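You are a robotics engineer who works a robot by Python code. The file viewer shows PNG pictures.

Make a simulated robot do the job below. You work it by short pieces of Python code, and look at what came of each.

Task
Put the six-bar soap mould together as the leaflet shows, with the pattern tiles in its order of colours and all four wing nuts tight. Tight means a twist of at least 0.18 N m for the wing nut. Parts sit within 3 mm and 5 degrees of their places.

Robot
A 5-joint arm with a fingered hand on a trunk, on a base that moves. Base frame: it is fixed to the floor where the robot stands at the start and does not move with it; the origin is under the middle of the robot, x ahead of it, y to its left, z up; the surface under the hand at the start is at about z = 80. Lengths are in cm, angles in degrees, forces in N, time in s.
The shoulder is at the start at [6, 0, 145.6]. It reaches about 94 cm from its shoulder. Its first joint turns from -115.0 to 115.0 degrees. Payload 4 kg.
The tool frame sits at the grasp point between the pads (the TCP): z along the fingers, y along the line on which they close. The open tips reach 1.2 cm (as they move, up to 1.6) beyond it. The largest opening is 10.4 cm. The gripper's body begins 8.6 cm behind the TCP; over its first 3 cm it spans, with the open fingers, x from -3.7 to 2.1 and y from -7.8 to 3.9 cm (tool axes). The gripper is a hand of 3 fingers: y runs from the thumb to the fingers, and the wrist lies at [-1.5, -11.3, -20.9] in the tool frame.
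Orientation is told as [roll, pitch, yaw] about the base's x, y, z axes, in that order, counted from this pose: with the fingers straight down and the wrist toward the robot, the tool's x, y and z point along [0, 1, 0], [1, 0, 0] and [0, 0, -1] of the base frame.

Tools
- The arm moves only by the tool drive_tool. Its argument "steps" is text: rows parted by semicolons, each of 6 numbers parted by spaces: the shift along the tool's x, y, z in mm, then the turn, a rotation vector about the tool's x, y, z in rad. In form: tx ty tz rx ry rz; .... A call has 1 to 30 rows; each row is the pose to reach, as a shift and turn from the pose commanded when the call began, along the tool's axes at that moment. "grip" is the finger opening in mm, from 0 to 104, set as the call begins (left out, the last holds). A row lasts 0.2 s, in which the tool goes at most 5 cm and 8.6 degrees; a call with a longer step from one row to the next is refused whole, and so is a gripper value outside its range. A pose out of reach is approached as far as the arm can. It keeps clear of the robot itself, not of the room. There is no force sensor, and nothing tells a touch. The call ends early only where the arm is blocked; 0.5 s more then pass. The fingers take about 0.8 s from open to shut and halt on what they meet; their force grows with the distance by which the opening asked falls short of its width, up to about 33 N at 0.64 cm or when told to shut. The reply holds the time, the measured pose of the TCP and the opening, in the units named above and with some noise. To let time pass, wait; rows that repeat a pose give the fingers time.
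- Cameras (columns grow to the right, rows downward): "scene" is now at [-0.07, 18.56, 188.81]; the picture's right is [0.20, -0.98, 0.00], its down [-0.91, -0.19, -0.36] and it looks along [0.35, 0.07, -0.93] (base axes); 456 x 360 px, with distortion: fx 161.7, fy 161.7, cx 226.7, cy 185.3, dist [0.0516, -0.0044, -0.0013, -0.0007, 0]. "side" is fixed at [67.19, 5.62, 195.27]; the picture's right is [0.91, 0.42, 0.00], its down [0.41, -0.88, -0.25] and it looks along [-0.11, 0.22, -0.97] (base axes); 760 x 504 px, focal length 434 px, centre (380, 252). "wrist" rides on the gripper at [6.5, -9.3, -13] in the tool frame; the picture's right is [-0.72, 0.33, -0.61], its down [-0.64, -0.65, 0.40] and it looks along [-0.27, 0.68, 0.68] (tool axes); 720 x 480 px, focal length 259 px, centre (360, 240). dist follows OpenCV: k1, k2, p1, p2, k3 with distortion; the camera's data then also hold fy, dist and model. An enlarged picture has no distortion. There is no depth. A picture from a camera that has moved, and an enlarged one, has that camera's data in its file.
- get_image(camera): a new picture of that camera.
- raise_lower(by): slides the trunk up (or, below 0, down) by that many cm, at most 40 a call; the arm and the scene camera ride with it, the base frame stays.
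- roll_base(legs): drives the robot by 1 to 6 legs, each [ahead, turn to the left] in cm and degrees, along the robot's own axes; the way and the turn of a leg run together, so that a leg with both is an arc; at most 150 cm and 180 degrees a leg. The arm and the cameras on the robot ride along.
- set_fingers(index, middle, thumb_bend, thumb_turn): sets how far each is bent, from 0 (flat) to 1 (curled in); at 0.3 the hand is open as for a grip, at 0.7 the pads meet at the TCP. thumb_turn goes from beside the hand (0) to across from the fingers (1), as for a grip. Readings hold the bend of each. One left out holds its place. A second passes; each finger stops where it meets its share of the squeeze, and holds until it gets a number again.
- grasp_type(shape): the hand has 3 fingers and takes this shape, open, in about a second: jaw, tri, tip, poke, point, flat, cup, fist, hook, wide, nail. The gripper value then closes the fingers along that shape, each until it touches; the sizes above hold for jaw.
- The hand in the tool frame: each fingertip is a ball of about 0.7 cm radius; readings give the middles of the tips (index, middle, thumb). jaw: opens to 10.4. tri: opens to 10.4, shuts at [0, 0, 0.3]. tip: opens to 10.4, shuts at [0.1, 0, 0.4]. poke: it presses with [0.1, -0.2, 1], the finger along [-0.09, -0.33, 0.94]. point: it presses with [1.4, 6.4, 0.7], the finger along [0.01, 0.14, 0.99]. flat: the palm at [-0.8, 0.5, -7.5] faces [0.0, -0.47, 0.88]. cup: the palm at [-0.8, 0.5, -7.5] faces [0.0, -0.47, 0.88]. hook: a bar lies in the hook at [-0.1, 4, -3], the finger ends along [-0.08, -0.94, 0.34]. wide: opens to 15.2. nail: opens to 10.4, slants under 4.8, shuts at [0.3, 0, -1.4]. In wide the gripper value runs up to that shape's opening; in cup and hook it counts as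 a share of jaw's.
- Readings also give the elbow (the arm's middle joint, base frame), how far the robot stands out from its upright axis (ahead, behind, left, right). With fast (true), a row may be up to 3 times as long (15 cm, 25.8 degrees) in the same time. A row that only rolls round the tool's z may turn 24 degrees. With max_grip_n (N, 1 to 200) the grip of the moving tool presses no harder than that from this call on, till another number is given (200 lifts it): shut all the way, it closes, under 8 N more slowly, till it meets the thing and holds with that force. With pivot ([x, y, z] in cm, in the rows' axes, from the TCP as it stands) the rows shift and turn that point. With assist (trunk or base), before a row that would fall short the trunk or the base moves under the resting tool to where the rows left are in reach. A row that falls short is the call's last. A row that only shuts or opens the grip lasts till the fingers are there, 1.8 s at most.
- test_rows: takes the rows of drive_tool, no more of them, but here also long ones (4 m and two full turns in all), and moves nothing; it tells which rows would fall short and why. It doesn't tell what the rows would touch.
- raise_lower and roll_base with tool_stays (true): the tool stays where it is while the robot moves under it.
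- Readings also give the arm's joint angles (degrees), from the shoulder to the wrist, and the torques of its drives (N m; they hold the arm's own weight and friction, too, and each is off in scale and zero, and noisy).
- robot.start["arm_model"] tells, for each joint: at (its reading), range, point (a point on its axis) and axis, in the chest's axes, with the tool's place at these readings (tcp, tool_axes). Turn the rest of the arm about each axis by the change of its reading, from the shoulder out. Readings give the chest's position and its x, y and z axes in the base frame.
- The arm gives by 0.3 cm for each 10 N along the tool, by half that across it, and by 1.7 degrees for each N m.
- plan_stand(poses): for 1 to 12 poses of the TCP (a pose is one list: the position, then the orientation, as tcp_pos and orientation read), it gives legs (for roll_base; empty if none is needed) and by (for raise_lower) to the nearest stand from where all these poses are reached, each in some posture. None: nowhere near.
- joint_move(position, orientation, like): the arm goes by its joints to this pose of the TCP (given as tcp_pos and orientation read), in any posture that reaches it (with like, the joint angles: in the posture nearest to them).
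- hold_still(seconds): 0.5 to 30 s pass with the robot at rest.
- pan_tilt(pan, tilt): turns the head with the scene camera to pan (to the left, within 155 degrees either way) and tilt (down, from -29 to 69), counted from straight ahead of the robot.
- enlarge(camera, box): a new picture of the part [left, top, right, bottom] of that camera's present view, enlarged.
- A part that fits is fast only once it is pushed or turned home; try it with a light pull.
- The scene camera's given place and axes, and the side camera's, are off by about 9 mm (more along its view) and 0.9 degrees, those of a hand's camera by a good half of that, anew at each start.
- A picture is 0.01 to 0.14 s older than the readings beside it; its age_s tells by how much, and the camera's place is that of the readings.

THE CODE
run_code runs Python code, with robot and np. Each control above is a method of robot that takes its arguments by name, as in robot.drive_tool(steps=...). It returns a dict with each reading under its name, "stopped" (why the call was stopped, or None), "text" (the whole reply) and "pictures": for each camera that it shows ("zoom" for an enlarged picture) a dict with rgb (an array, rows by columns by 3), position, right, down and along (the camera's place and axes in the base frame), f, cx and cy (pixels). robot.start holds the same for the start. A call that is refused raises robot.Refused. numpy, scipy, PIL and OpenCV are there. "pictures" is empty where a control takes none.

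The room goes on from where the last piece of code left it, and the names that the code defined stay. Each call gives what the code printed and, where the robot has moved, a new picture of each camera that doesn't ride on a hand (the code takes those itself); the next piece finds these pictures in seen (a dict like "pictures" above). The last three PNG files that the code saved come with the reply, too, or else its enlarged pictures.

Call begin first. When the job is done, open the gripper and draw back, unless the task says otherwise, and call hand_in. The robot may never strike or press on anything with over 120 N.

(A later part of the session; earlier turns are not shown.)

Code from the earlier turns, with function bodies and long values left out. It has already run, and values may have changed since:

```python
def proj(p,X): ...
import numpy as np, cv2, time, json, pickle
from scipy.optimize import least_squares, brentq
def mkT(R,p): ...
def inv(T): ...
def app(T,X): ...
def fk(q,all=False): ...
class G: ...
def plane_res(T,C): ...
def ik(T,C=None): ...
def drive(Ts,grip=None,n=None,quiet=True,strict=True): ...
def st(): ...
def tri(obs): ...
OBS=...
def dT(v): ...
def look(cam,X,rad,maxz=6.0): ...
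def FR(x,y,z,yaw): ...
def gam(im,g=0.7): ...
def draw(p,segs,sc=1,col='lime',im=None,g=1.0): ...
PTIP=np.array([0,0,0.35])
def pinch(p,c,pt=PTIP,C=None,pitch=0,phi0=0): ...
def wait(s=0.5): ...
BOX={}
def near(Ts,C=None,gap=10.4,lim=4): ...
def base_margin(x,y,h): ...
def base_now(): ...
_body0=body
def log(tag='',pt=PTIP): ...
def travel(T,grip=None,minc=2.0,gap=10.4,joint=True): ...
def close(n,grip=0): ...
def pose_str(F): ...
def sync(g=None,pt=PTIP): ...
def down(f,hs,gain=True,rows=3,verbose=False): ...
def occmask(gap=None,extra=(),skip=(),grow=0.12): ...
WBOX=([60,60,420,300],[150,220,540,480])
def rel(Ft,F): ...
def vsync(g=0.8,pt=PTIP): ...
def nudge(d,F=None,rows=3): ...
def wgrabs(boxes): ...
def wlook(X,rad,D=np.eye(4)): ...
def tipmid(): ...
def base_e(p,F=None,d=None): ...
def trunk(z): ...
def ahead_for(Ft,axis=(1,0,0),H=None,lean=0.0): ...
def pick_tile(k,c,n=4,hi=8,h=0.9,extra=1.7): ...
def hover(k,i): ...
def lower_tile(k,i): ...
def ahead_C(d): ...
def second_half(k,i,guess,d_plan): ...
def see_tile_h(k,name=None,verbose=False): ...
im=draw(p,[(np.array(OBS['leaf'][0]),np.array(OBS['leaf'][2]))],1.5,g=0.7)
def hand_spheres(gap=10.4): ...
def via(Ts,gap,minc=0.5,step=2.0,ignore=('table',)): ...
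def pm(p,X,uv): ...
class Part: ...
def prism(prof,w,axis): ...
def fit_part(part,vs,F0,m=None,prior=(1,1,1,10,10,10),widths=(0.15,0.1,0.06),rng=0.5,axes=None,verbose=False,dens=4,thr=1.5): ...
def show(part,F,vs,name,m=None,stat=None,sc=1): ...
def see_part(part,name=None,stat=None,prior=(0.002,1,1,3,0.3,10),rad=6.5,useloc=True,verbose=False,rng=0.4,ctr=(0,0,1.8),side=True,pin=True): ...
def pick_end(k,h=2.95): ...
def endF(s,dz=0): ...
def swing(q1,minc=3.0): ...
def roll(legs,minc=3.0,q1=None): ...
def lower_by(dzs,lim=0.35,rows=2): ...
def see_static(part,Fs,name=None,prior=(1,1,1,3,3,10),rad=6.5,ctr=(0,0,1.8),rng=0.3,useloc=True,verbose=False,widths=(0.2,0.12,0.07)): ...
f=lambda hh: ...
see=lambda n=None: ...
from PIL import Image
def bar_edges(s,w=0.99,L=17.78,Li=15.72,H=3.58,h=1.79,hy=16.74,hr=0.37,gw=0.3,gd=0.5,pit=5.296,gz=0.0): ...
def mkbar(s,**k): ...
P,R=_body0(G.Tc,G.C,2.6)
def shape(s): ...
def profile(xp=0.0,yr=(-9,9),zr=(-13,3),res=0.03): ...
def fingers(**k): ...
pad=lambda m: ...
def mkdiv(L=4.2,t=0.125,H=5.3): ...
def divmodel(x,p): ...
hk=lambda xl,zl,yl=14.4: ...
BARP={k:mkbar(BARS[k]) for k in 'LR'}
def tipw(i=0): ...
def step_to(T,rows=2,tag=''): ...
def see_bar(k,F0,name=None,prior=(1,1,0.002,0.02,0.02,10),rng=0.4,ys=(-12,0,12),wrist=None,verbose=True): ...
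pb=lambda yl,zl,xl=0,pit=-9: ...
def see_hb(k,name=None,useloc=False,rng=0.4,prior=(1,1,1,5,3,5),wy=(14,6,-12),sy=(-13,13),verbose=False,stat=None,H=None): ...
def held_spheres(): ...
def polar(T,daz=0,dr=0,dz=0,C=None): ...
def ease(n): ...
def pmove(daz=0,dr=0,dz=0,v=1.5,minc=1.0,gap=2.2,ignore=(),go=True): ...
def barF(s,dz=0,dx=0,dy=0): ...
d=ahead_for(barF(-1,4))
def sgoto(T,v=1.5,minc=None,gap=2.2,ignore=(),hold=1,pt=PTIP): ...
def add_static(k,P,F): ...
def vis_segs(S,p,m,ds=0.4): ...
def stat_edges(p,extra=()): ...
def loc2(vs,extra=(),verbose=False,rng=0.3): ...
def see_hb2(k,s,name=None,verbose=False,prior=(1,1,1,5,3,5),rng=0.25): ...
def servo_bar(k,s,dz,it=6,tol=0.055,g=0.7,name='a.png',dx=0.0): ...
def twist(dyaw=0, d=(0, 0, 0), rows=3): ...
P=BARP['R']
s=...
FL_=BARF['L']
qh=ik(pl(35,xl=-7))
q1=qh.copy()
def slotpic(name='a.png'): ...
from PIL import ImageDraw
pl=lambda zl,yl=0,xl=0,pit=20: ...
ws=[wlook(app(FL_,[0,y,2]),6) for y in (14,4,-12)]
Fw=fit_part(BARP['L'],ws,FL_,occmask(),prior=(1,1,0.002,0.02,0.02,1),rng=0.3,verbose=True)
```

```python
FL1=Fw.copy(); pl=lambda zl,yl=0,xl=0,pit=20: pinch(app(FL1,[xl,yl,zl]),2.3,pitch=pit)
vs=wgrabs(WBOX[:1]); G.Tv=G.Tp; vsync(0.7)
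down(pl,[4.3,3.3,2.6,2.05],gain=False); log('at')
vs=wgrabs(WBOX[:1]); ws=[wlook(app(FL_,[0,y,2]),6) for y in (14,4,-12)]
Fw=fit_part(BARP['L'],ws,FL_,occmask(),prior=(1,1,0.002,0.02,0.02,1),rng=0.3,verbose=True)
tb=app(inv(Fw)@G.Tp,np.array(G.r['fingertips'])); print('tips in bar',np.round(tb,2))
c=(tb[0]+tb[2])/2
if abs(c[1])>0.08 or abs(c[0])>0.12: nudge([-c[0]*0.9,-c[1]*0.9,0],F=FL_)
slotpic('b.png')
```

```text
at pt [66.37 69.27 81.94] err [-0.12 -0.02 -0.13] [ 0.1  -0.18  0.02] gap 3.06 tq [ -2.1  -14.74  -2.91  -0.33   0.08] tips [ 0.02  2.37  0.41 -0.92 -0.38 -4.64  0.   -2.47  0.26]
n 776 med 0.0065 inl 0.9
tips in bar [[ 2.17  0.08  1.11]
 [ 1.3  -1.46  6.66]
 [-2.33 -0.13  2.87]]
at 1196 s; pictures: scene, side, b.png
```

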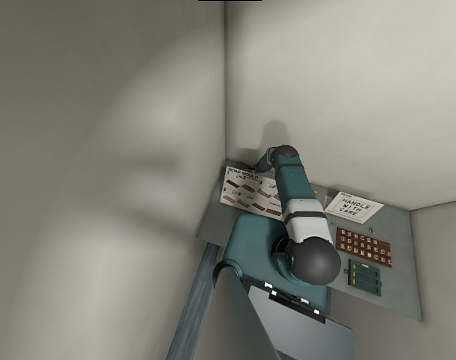

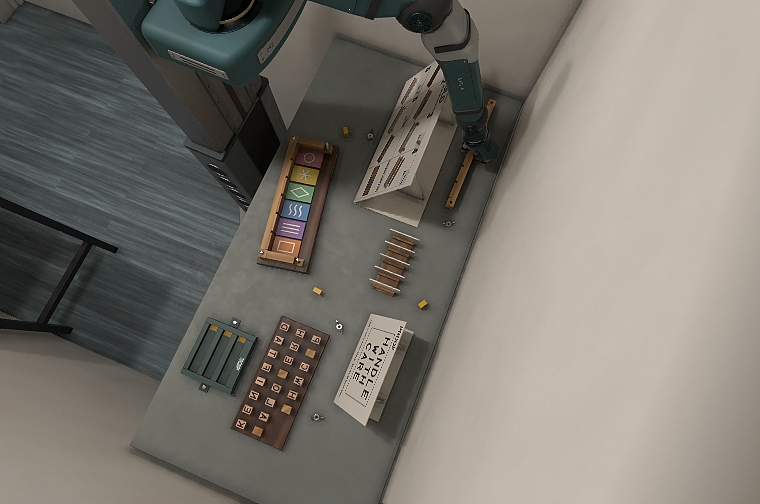

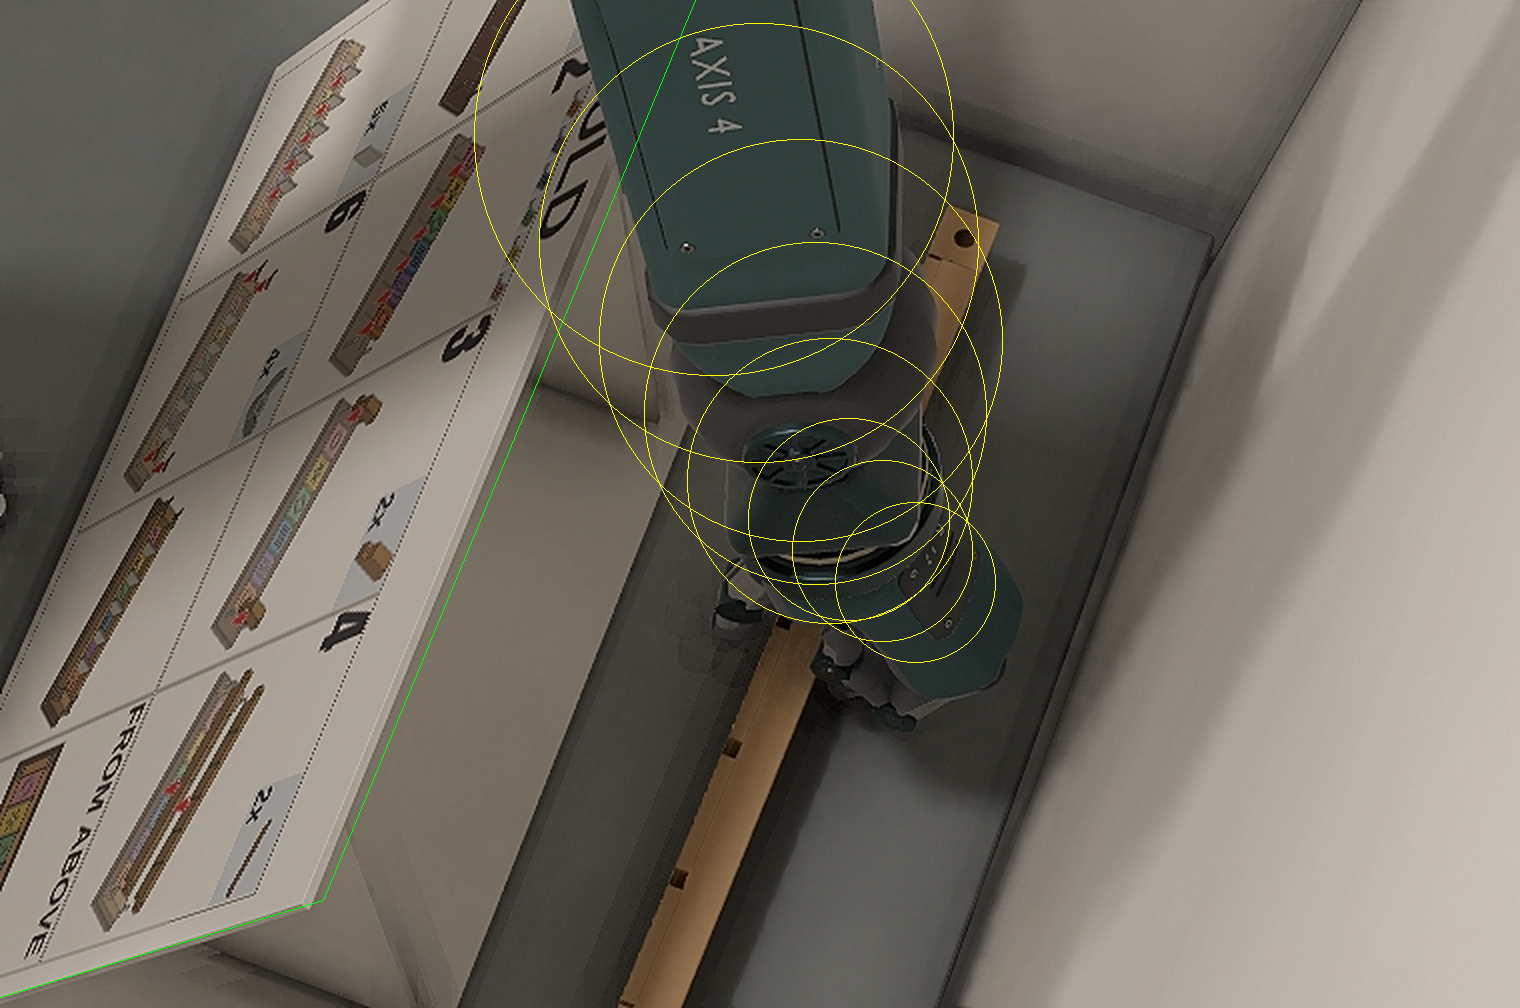

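```python
G.H=inv(G.Tp)@Fw
close(10); log('closed')
F=see_hb('L',prior=(1,1,1,5,15,5),sy=(-13,13),verbose=True); print(rel(FL_,F),'tips',np.round(app(inv(G.H),np.array(G.r['fingertips'])),2))
pmove(dz=1.3,v=0.5,minc=-3); log('lifted')
F=see_hb('L','a.png',prior=(1,1,1,5,15,5),verbose=True); print(rel(FL_,F),'tips',np.round(app(inv(G.H),np.array(G.r['fingertips'])),2))
```

```text
closed pt [66.38 69.27 81.95] err [-0.11 -0.02 -0.12] [ 0.1  -0.28  0.02] gap 1.75 tq [ -1.72 -14.8   -3.12  -0.13   0.1 ] tips [-0.03  1.56  0.35 -0.93 -0.35 -5.71  0.09 -1.64  0.2 ]
n 1144 med 0.0094 inl 0.89
(array([-0.27, -0.  ,  0.05]), array([0.07, 6.3 , 0.21])) tips [[ 1.53 -0.05  1.57]
 [ 1.09 -1.6   7.78]
 [-1.54 -0.04  2.47]]
pmove {'leaf': -0.0, 'back': 2.0, 'table': 0.8}
lifted pt [66.56 69.19 83.21] err [ 0.07 -0.1  -0.16] [ 0.1  -0.28  0.01] gap 1.74 tq [ -1.52 -16.18  -3.34  -0.28   0.11] tips [-0.03  1.56  0.35 -0.85 -0.29 -5.76  0.17 -1.48  0.17]
n 1183 med 0.0072 inl 0.91
(array([-0.4 ,  0.11,  1.27]), array([ 0.56, 12.29,  0.82])) tips [[ 1.58  0.06  1.78]
 [ 0.56 -1.37  7.97]
 [-1.41  0.18  2.37]]
at 1199 s; pictures: scene, side, a.png
```

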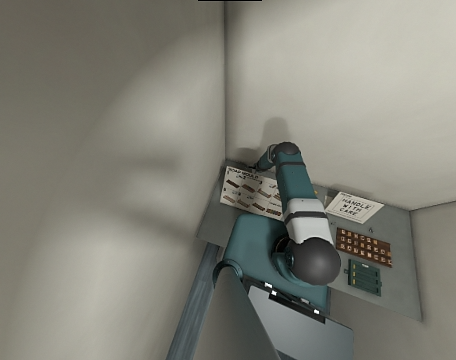

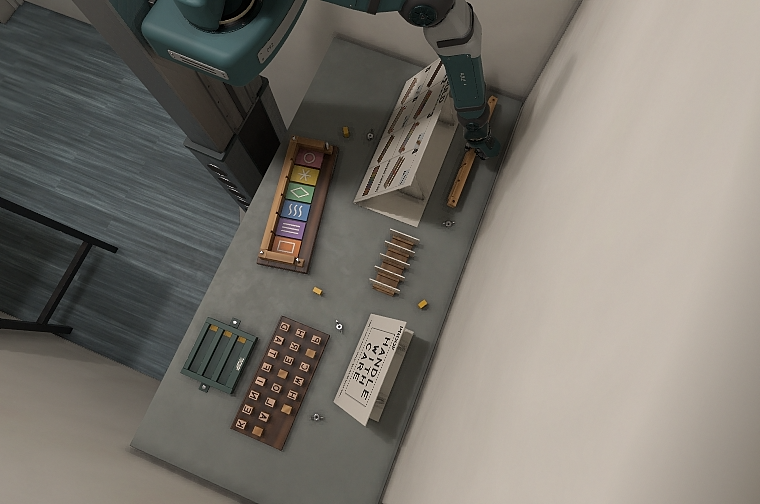

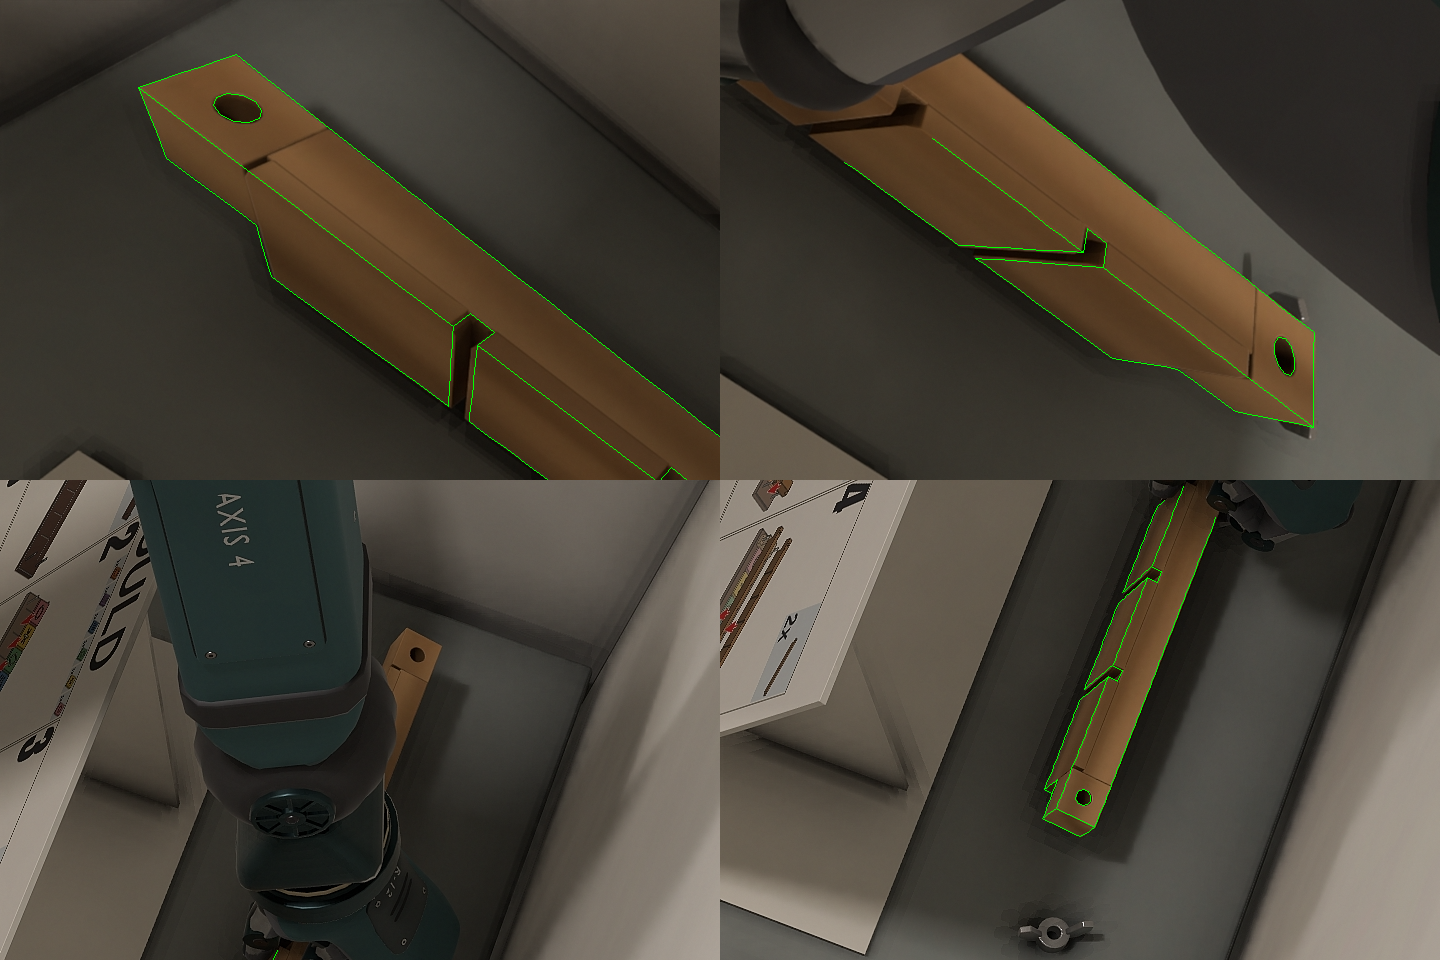

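```python
held_spheres(); wait(1.5)
pmove(dz=4,v=0.8,minc=-1)
F=see_hb('L',prior=(1,1,1,5,15,5)); print(rel(FL_,F),'tips',np.round(app(inv(G.H),np.array(G.r['fingertips']))[[0,2]],2).tolist())
pmove(dz=8,v=1.2,minc=1)
F=see_hb('L','a.png',prior=(1,1,1,5,15,5)); print(rel(FL_,F),'tips',np.round(app(inv(G.H),np.array(G.r['fingertips']))[[0,2]],2).tolist(),pose_str(G.H))
```

```text
pmove {'leaf': 0.9, 'back': 2.0, 'hub2': 3.9, 'table': 1.2}
(array([-1.05,  0.26,  5.27]), array([ 3.63, 19.18,  1.55])) tips [[1.36, 0.2, 2.4], [-0.97, 0.14, 2.55]]
pmove {'leaf': 2.3, 'back': 2.0}
(array([-1.41,  0.04, 12.48]), array([ 1.7 , 20.79, -0.42])) tips [[1.39, 0.14, 3.17], [-1.05, 0.18, 3.22]] pos [-0.18 -0.4   3.45] rpy [176.3  -0.9  92.5]
at 1206 s; pictures: scene, side, a.png
```

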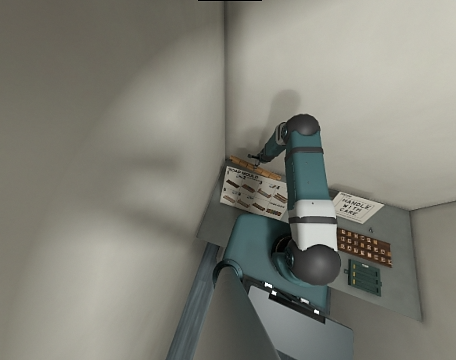

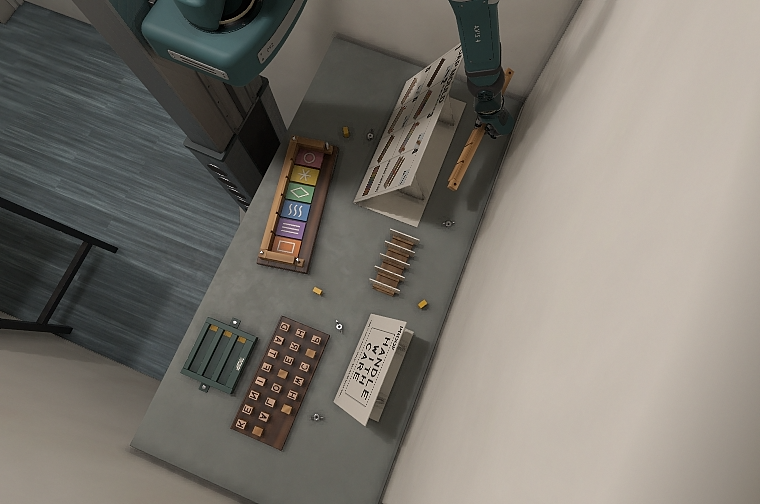

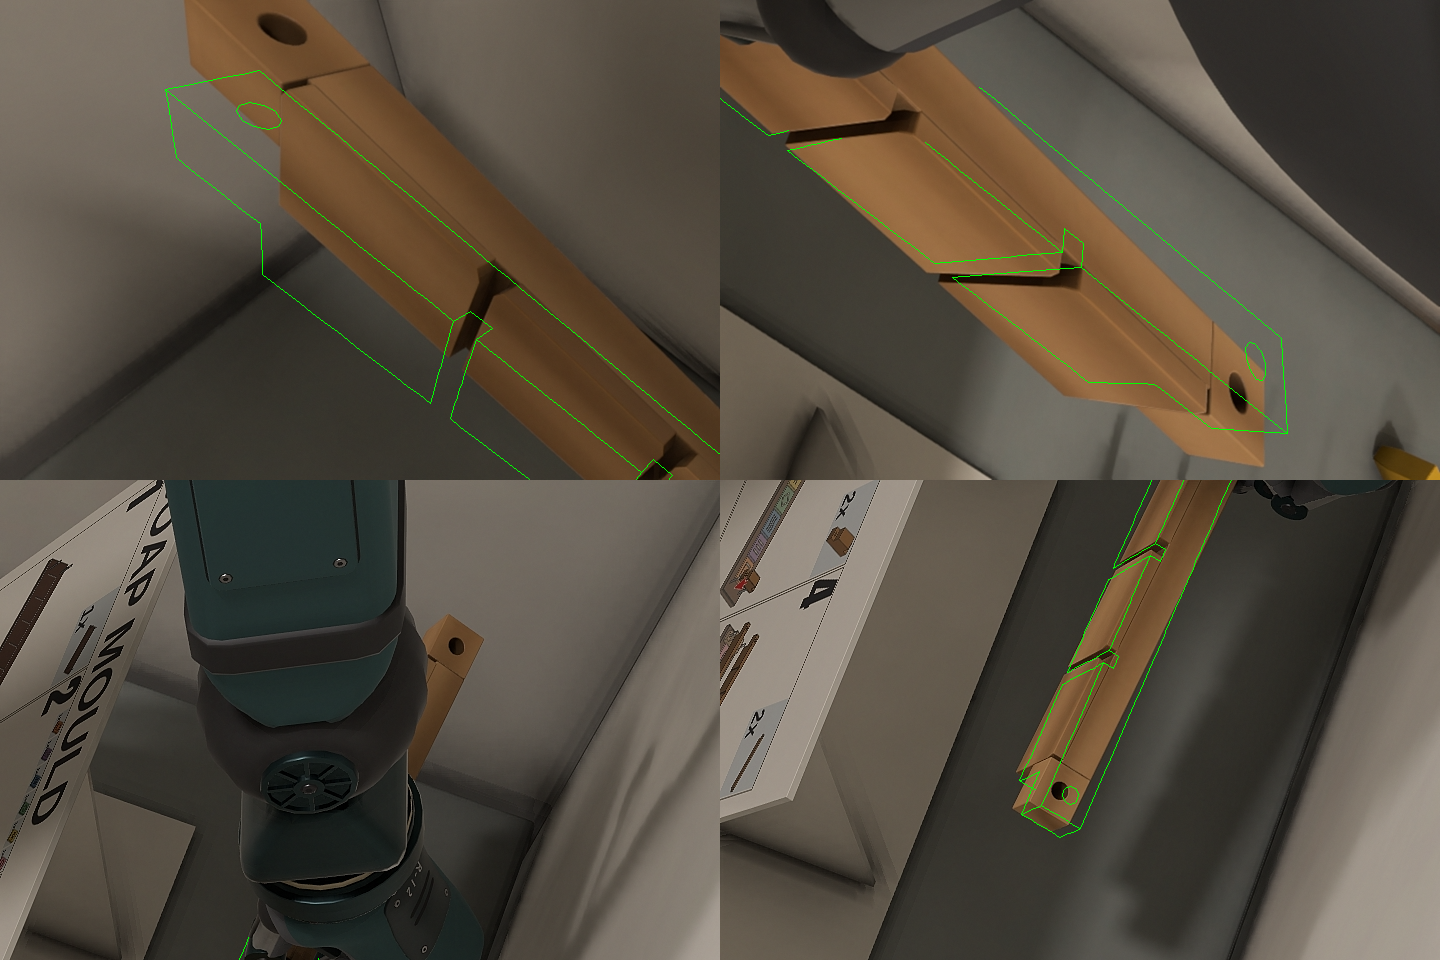

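```python
ws,ss=G.ws,G.ss
A,e1=tri([(ws[0],282,28),(ss[1],456,166)]); B,e2=tri([(ws[-1],518,393),(ss[0],340,311)]); print(A,e1,B,e2,np.linalg.norm(A-B))
def frame_from(A,B,roll):
    y=(A-B)/np.linalg.norm(A-B); x=np.cross(y,[0,0,1]); x/=np.linalg.norm(x); R=np.c_[x,y,np.cross(x,y)]
    return mkT(R,(A+B)/2)@dT([0,0,0,0,roll,0])@FR(0,0,-3.58,0)
for r_ in (10,20):
    F=see_hb('L','a.png',prior=(1,1,1,5,15,5),H=inv(G.Tp)@frame_from(A,B,r_),verbose=True)
    print(rel(FL_,F),'tips',np.round(app(inv(G.H),np.array(G.r['fingertips']))[[0,2]],2).tolist(),pose_str(G.H))
print(G.r['fingertips'],G.r['finger_gap'])
```

```text
[67.   85.26 98.63] [0.05, 0.05] [66.12 52.44 95.2 ] [0.14, 0.14] 33.005022587340015
n 1002 med 0.0187 inl 0.83
(array([-1.01,  0.38, 13.01]), array([ 5.84, 19.59, -2.2 ])) tips [[1.27, 0.02, 2.52], [-1.18, 0.0, 2.62]] pos [ 0.21 -0.18  2.84] rpy [-178.9    0.4   94. ]
n 1038 med 0.0181 inl 0.81
(array([-1.01,  0.38, 13.02]), array([ 5.81, 19.78, -2.22])) tips [[1.27, 0.02, 2.52], [-1.18, -0.0, 2.61]] pos [ 0.22 -0.19  2.84] rpy [-179.     0.3   94.1]
[[0.1, 1.06, 0.31], [-0.83, -0.27, -5.8], [0.25, -1.38, 0.23]] 1.54
at 1206 s; pictures: a.png
```

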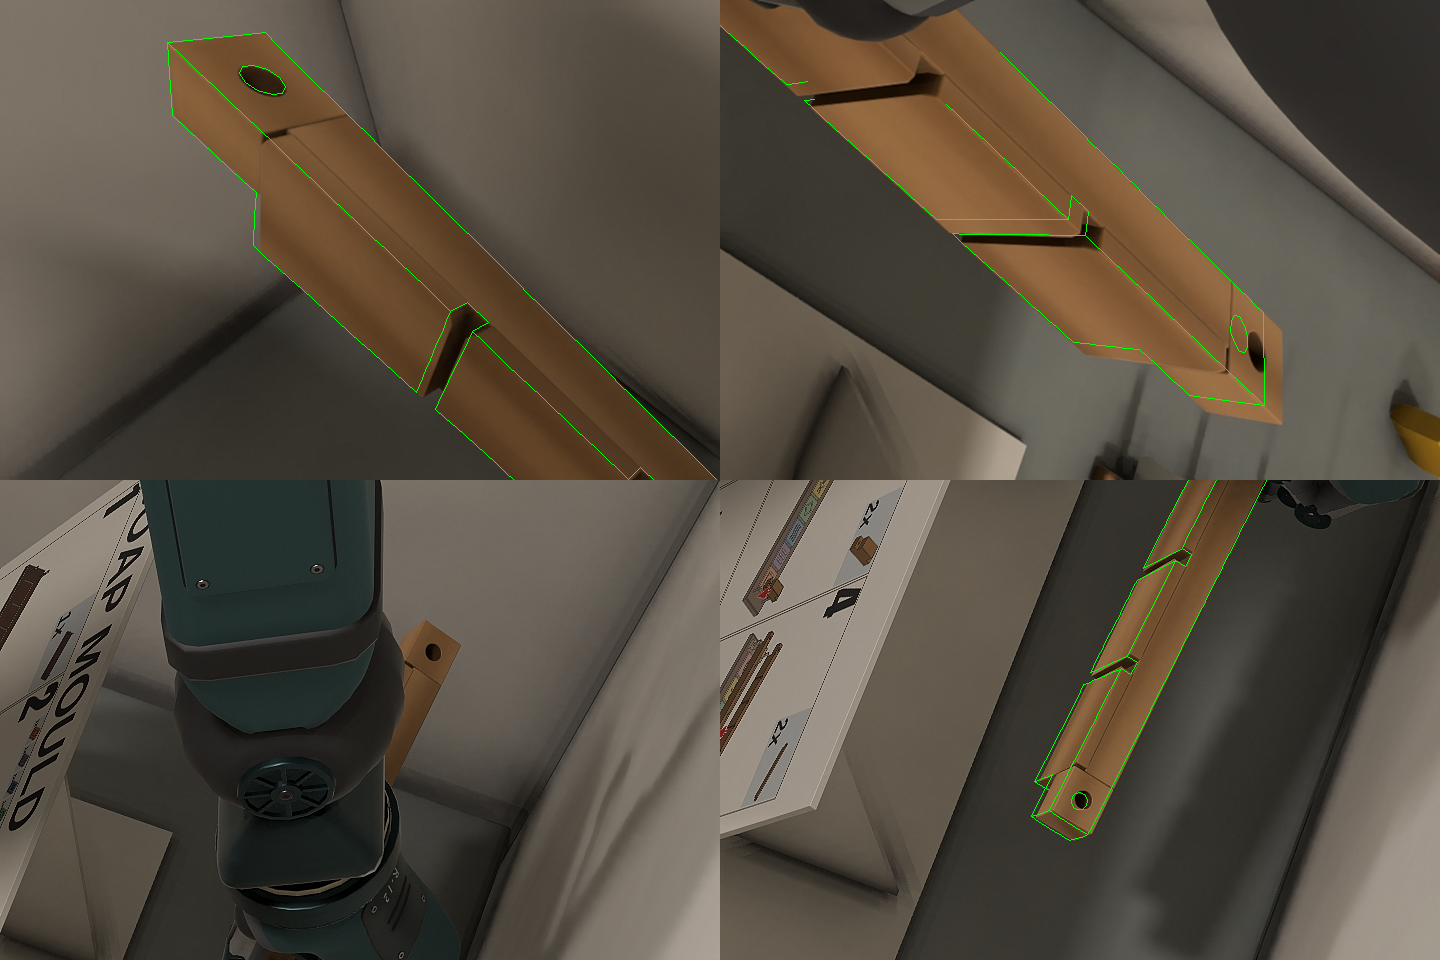

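```python
P=BARP['L']; vs=wgrabs(WBOX[:1]); F0=G.Tp@G.H
ws=[wlook(app(F0,[0,y,2]),5.5) for y in (14,5,-12)]
best=[]
for dy in (0,-0.5):
  for dr in (0,-1.5,1.5):
    Fi=fit_part(P,ws,F0@dT([0,dy,0,dr,0,0]),occmask(),prior=(1,1,1,5,15,5),rng=0.4,widths=(0.5,0.3,0.2,0.1,0.06),verbose=True); print(rel(FL_,Fi),np.round(app(inv(Fi)@G.Tp,np.array(G.r['fingertips']))[[0,2]],2).tolist()); best.append(Fi)
z=wlook(app(G.Tp,[0,0,0]),3.5); s=look('side',app(G.Tp,[0,0,0]),4)
Image.fromarray(np.hstack([gam(z['rgb'],0.6)[:480,:720],gam(s['rgb'],0.6)[:480,:720]]).astype(np.uint8)).save('b.png')
show(P,best[0],ws[::2],'a.png',occmask())
```

```text
n 724 med 0.0076 inl 0.96
(array([-1.08,  0.14, 13.22]), array([ 5.41, 19.1 , -2.54])) [[1.42, 0.24, 2.31], [-1.03, 0.2, 2.43]]
n 707 med 0.0074 inl 0.96
(array([-1.08,  0.15, 13.22]), array([ 5.4 , 19.14, -2.54])) [[1.41, 0.23, 2.31], [-1.03, 0.2, 2.43]]
n 738 med 0.0093 inl 0.98
(array([-1.06,  0.36, 13.24]), array([ 4.87, 19.3 , -2.83])) [[1.41, 0.01, 2.32], [-1.03, -0.03, 2.43]]
n 658 med 0.0069 inl 0.95
(array([-1.08, -0.18, 13.03]), array([ 5.6 , 19.82, -2.38])) [[1.31, 0.57, 2.47], [-1.14, 0.55, 2.56]]
n 709 med 0.0075 inl 0.96
(array([-1.08,  0.14, 13.22]), array([ 5.41, 19.12, -2.54])) [[1.42, 0.23, 2.31], [-1.03, 0.2, 2.43]]
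n 685 med 0.0077 inl 0.98
(array([-1.06,  0.36, 13.24]), array([ 4.85, 19.32, -2.84])) [[1.41, 0.01, 2.32], [-1.04, -0.04, 2.43]]
at 1206 s; pictures: b.png, a.png
```

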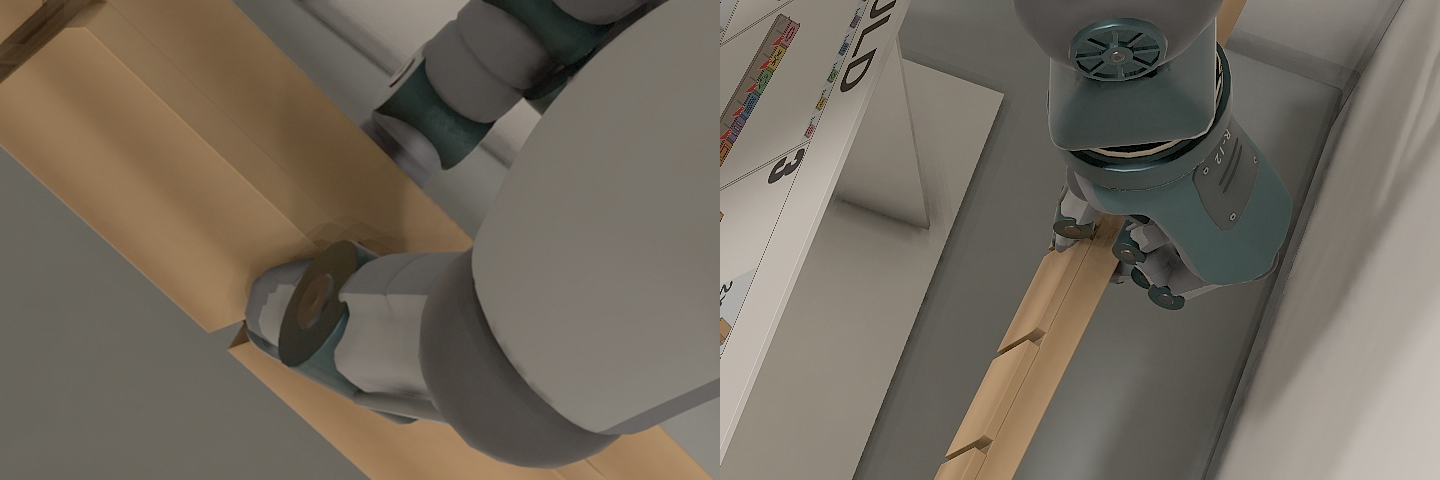

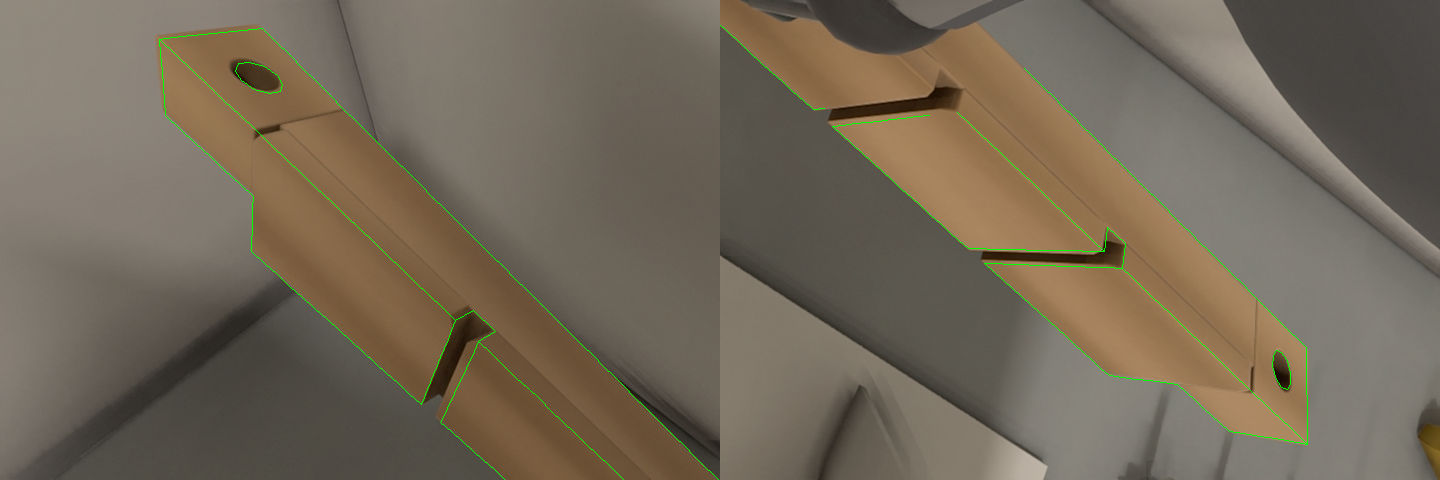

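```python
G.H=inv(G.Tp)@best[2]; held_spheres()
def bar_w(k,rng=0.4,name=None,verbose=False):
    P=BARP[k]; vs=wgrabs(WBOX[:1]); F0=G.Tp@G.H; ws=[wlook(app(F0,[0,y,2]),5.5) for y in (14,5,-12)]
    F=fit_part(P,ws,F0,occmask(),prior=(1,1,1,5,15,5),rng=rng,widths=(0.6,0.4,0.3,0.2,0.1,0.06),verbose=verbose); G.H=inv(G.Tp)@F
    print('  bar',pose_str(F),'tips',np.round(app(inv(G.H),np.array(G.r['fingertips']))[[0,2]],2).tolist())
    if name: show(P,F,ws[::2],name,occmask())
    return F
pmove(dz=6,v=1.0,minc=1); F=bar_w('L',name='a.png',verbose=True); held_spheres()
if app(inv(G.H),PTIP)[2]<2.9:
    pmove(dz=13,v=1.5,minc=1); F=bar_w('L',name='a.png',verbose=True)
```

```text
pmove {'back': 2.0}
n 655 med 0.008 inl 0.97
  bar pos [65.47 69.35 99.18] rpy [ 5.3 19.2  1. ] tips [[1.41, 0.24, 2.33], [-1.02, 0.12, 2.49]]
pmove {'back': 2.0}
n 729 med 0.0082 inl 0.96
  bar pos [ 65.32  69.32 112.15] rpy [ 5.6 19.2  1. ] tips [[1.41, 0.24, 2.32], [-1.01, 0.12, 2.49]]
at 1211 s; pictures: scene, side, a.png
```

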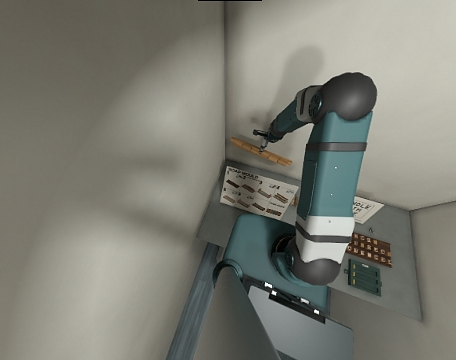

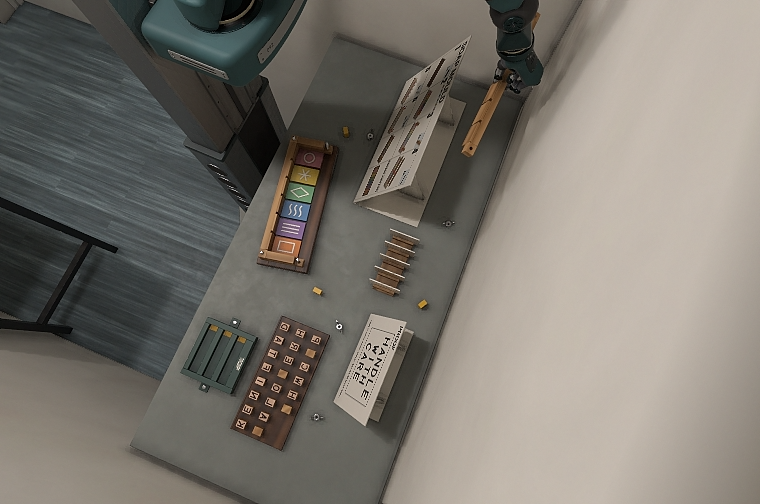

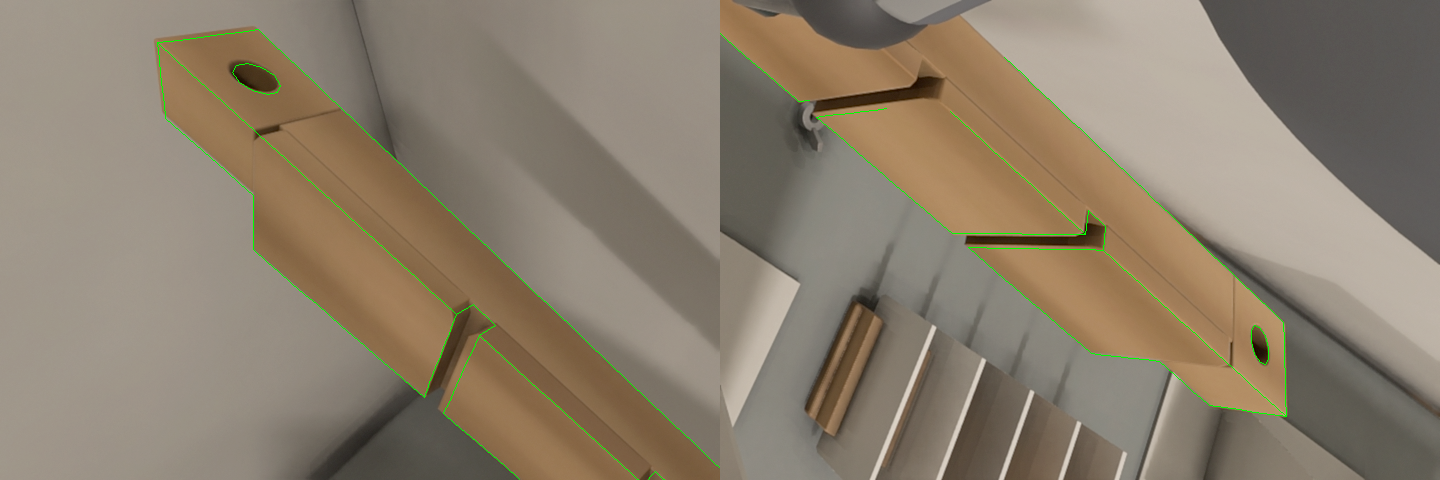

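```python
held_spheres(); print(near([G.Tc],gap=2.2,lim=6))
pmove(dr=-12,minc=1.5); pmove(daz=-35,dr=-2,v=2.0,minc=2); F=bar_w('L'); st()
def level_T(P,C=None):
    C=G.C if C is None else C
    f=lambda a: plane_res(FR(*P,a)@inv(G.H),C); a0=np.degrees(np.arctan2(*(G.Tc@G.H)[[1,0],0]))
    return FR(*P,brentq(f,a0-40,a0+40))@inv(G.H)
T=level_T(F[:3,3]); print(np.round(ik(T)),pose_str(T@G.H)); sgoto(T,minc=2); F=bar_w('L',name='a.png'); held_spheres(); st()
```

```text
{'back': 2.0, 'left': 5.4}
pmove {'back': 2.2}
pmove {}
  bar pos [ 55.68  41.86 112.25] rpy [  5.7  19.1 -32.9] tips [[1.42, 0.24, 2.32], [-1.0, 0.16, 2.49]]
tcp [ 56.72  41.06 114.71] ori [  6.3  19.8 -30.3] err [0.19 0.   0.01] [-0.06 -0.07  0.25] gap 1.47 q [ 15.8  34.6 132.   -4.7  19.5] cz 145.84
[ 13.  35. 143. -35.  -0.] pos [ 55.68  41.86 112.25] rpy [ -0.    0.  -13.1]
sgoto {}
  bar pos [ 55.74  42.03 112.08] rpy [ -0.4   1.4 -13.4] tips [[1.45, -0.0, 2.39], [-0.92, -0.12, 2.47]]
tcp [ 56.09  41.83 114.77] ori [ -0.2   1.2 -11.1] err [ 0.02 -0.04 -0.12] [ 0.06  0.26 -0.13] gap 1.47 q [ 13.2  35.2 143.2 -34.2  -0.3] cz 145.84
at 1224 s; pictures: scene, side, a.png
```

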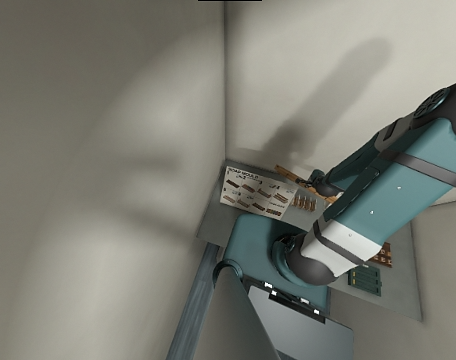

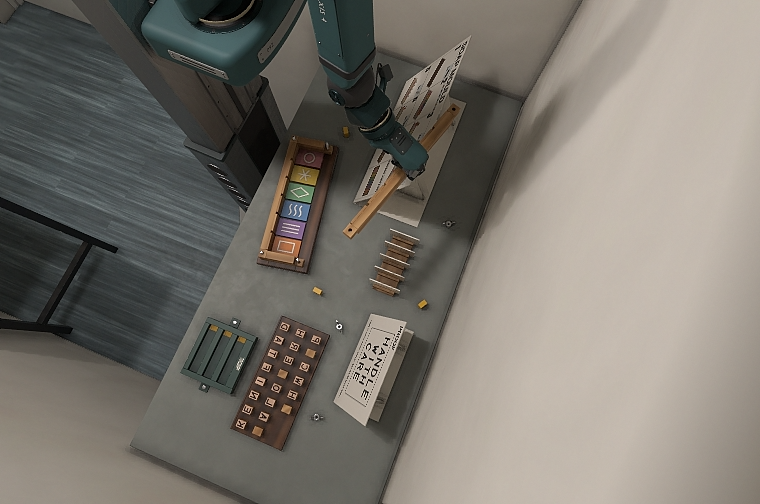

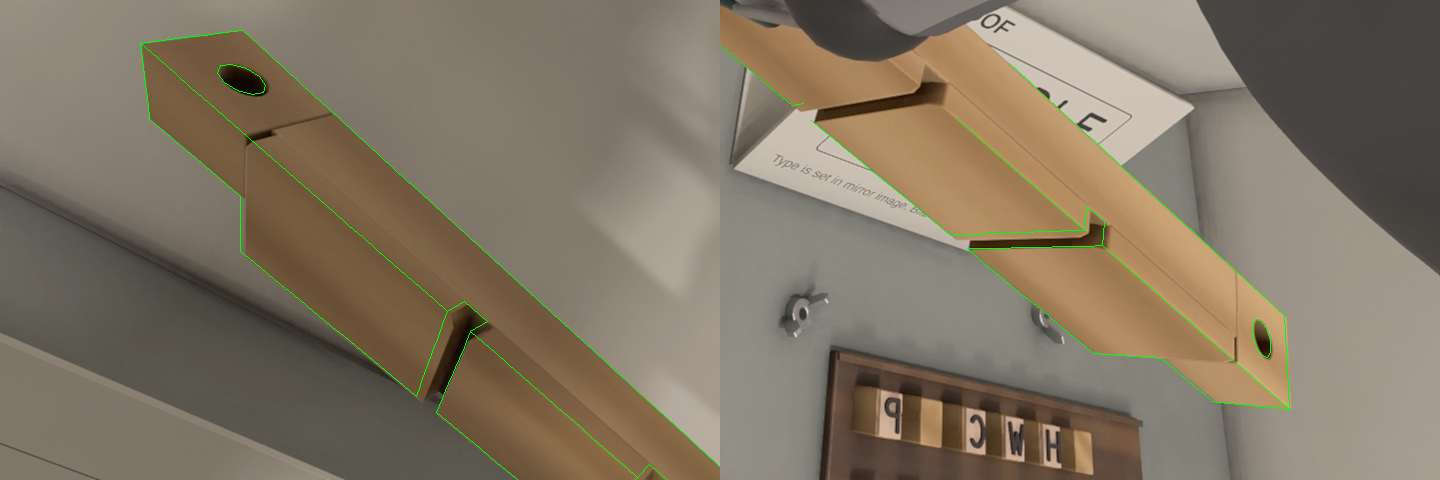

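```python
roll([[-15,0]]); pmove(dz=-14,dr=-5,minc=2); F=bar_w('L'); held_spheres()
pmove(daz=-40,v=2.5,minc=3); roll([[0,45]]); pmove(daz=-42,v=2.5,minc=3)
x,y,h=base_now(); roll([[0,93.6-h]]); F=bar_w('L',name='a.png'); st(); print(base_margin(*base_now()))
```

```text
legs [[-15, 0]] margins {'right': 51.4, 'left': 6.3, 'table': 2.5, 't2': 36.0, 'leg': 3.3} q1 13 arm {'leaf': 5.4}
base [-2.34 47.38  1.8 ]
pmove {}
  bar pos [36.19 42.39 98.07] rpy [ -0.7   1.9 -12.7] tips [[1.45, -0.09, 2.3], [-0.89, -0.06, 2.47]]
pmove {}
legs [[0, 45]] margins {'right': 51.8, 'left': 6.3, 'table': 7.9, 't2': 36.6, 'leg': 7.0} q1 53 arm {}
base [-2.44 47.6  46.5 ]
pmove {}
legs [[0.0, 47.1]] margins {'right': 52.1, 'left': 6.0, 'table': 3.7, 't2': 36.6, 'leg': 6.9} q1 95 arm {}
base [-2.26 46.91 95.8 ]
  bar pos [29.85 54.71 97.94] rpy [ 0.3  2.1 -1.9] tips [[1.4, 0.15, 2.38], [-0.96, -0.0, 2.46]]
tcp [ 30.35  54.83 100.66] ori [-0.3  0.2  0.8] err [0. 0. 0.] [-0. -0.  0.] gap 1.2 q [ 95.5  66.7 136.6 -60.   -0.6] cz 145.70
{'right': np.float64(51.3614627321855), 'left': np.float64(6.7385372678145), 'table': np.float64(2.8482887457407706), 't2': np.float64(36.333060905784976), 'leg': np.float64(7.443276673198454)}
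at 1246 s; pictures: scene, side, a.png
```

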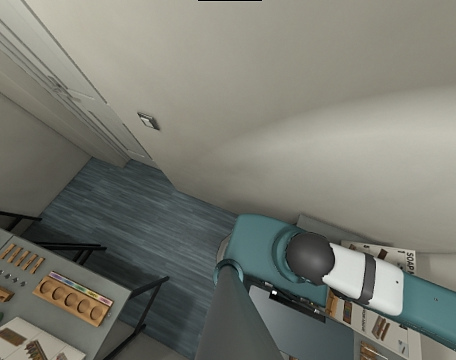

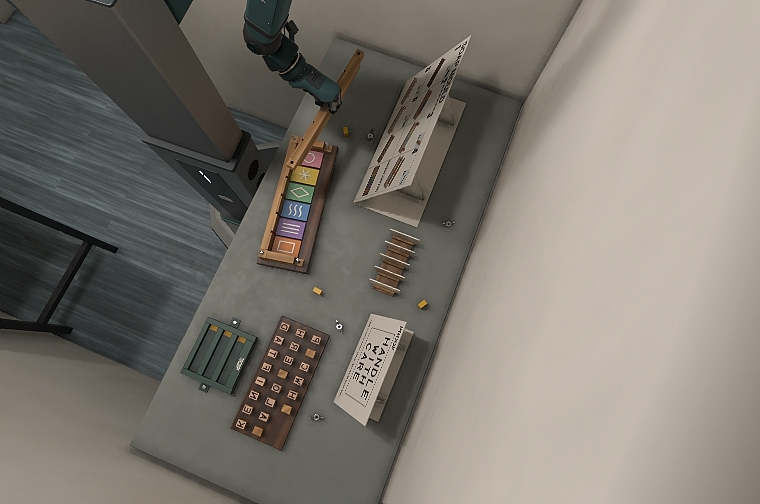

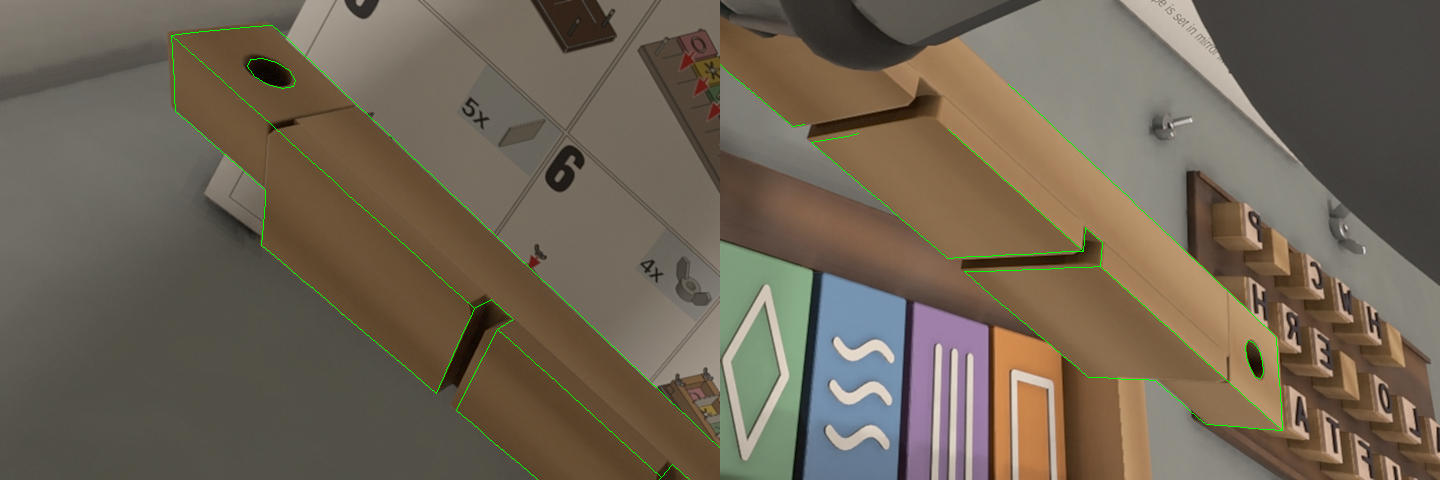

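```python
held_spheres(); d=ahead_for(barF(1,4)); print(d); roll([[d+4,-2.5]]); 
pmove(daz=12,dr=2,dz=-4,minc=2)
F=see_hb('L','a.png',prior=(1,1,1,5,15,5),verbose=True); print(pose_str(F),pose_str(G.H),ahead_for(barF(1,4)))
```

```text
-28.099609110186385
legs [[-24.1, -2.5]] margins {'right': 27.3, 'left': 6.7, 'table': 2.8, 't2': 27.3, 'leg': 7.4} q1 95 arm {}
base [-0.36 21.62 93.4 ]
pmove {}
n 733 med 0.0341 inl 0.72
pos [33.64 35.4  93.89] rpy [-0.2  4.5  7.7] pos [ 0.07 -0.31  2.72] rpy [-179.9   -4.1   92.5] -3.329731981255958
at 1251 s; pictures: scene, side, a.png
```

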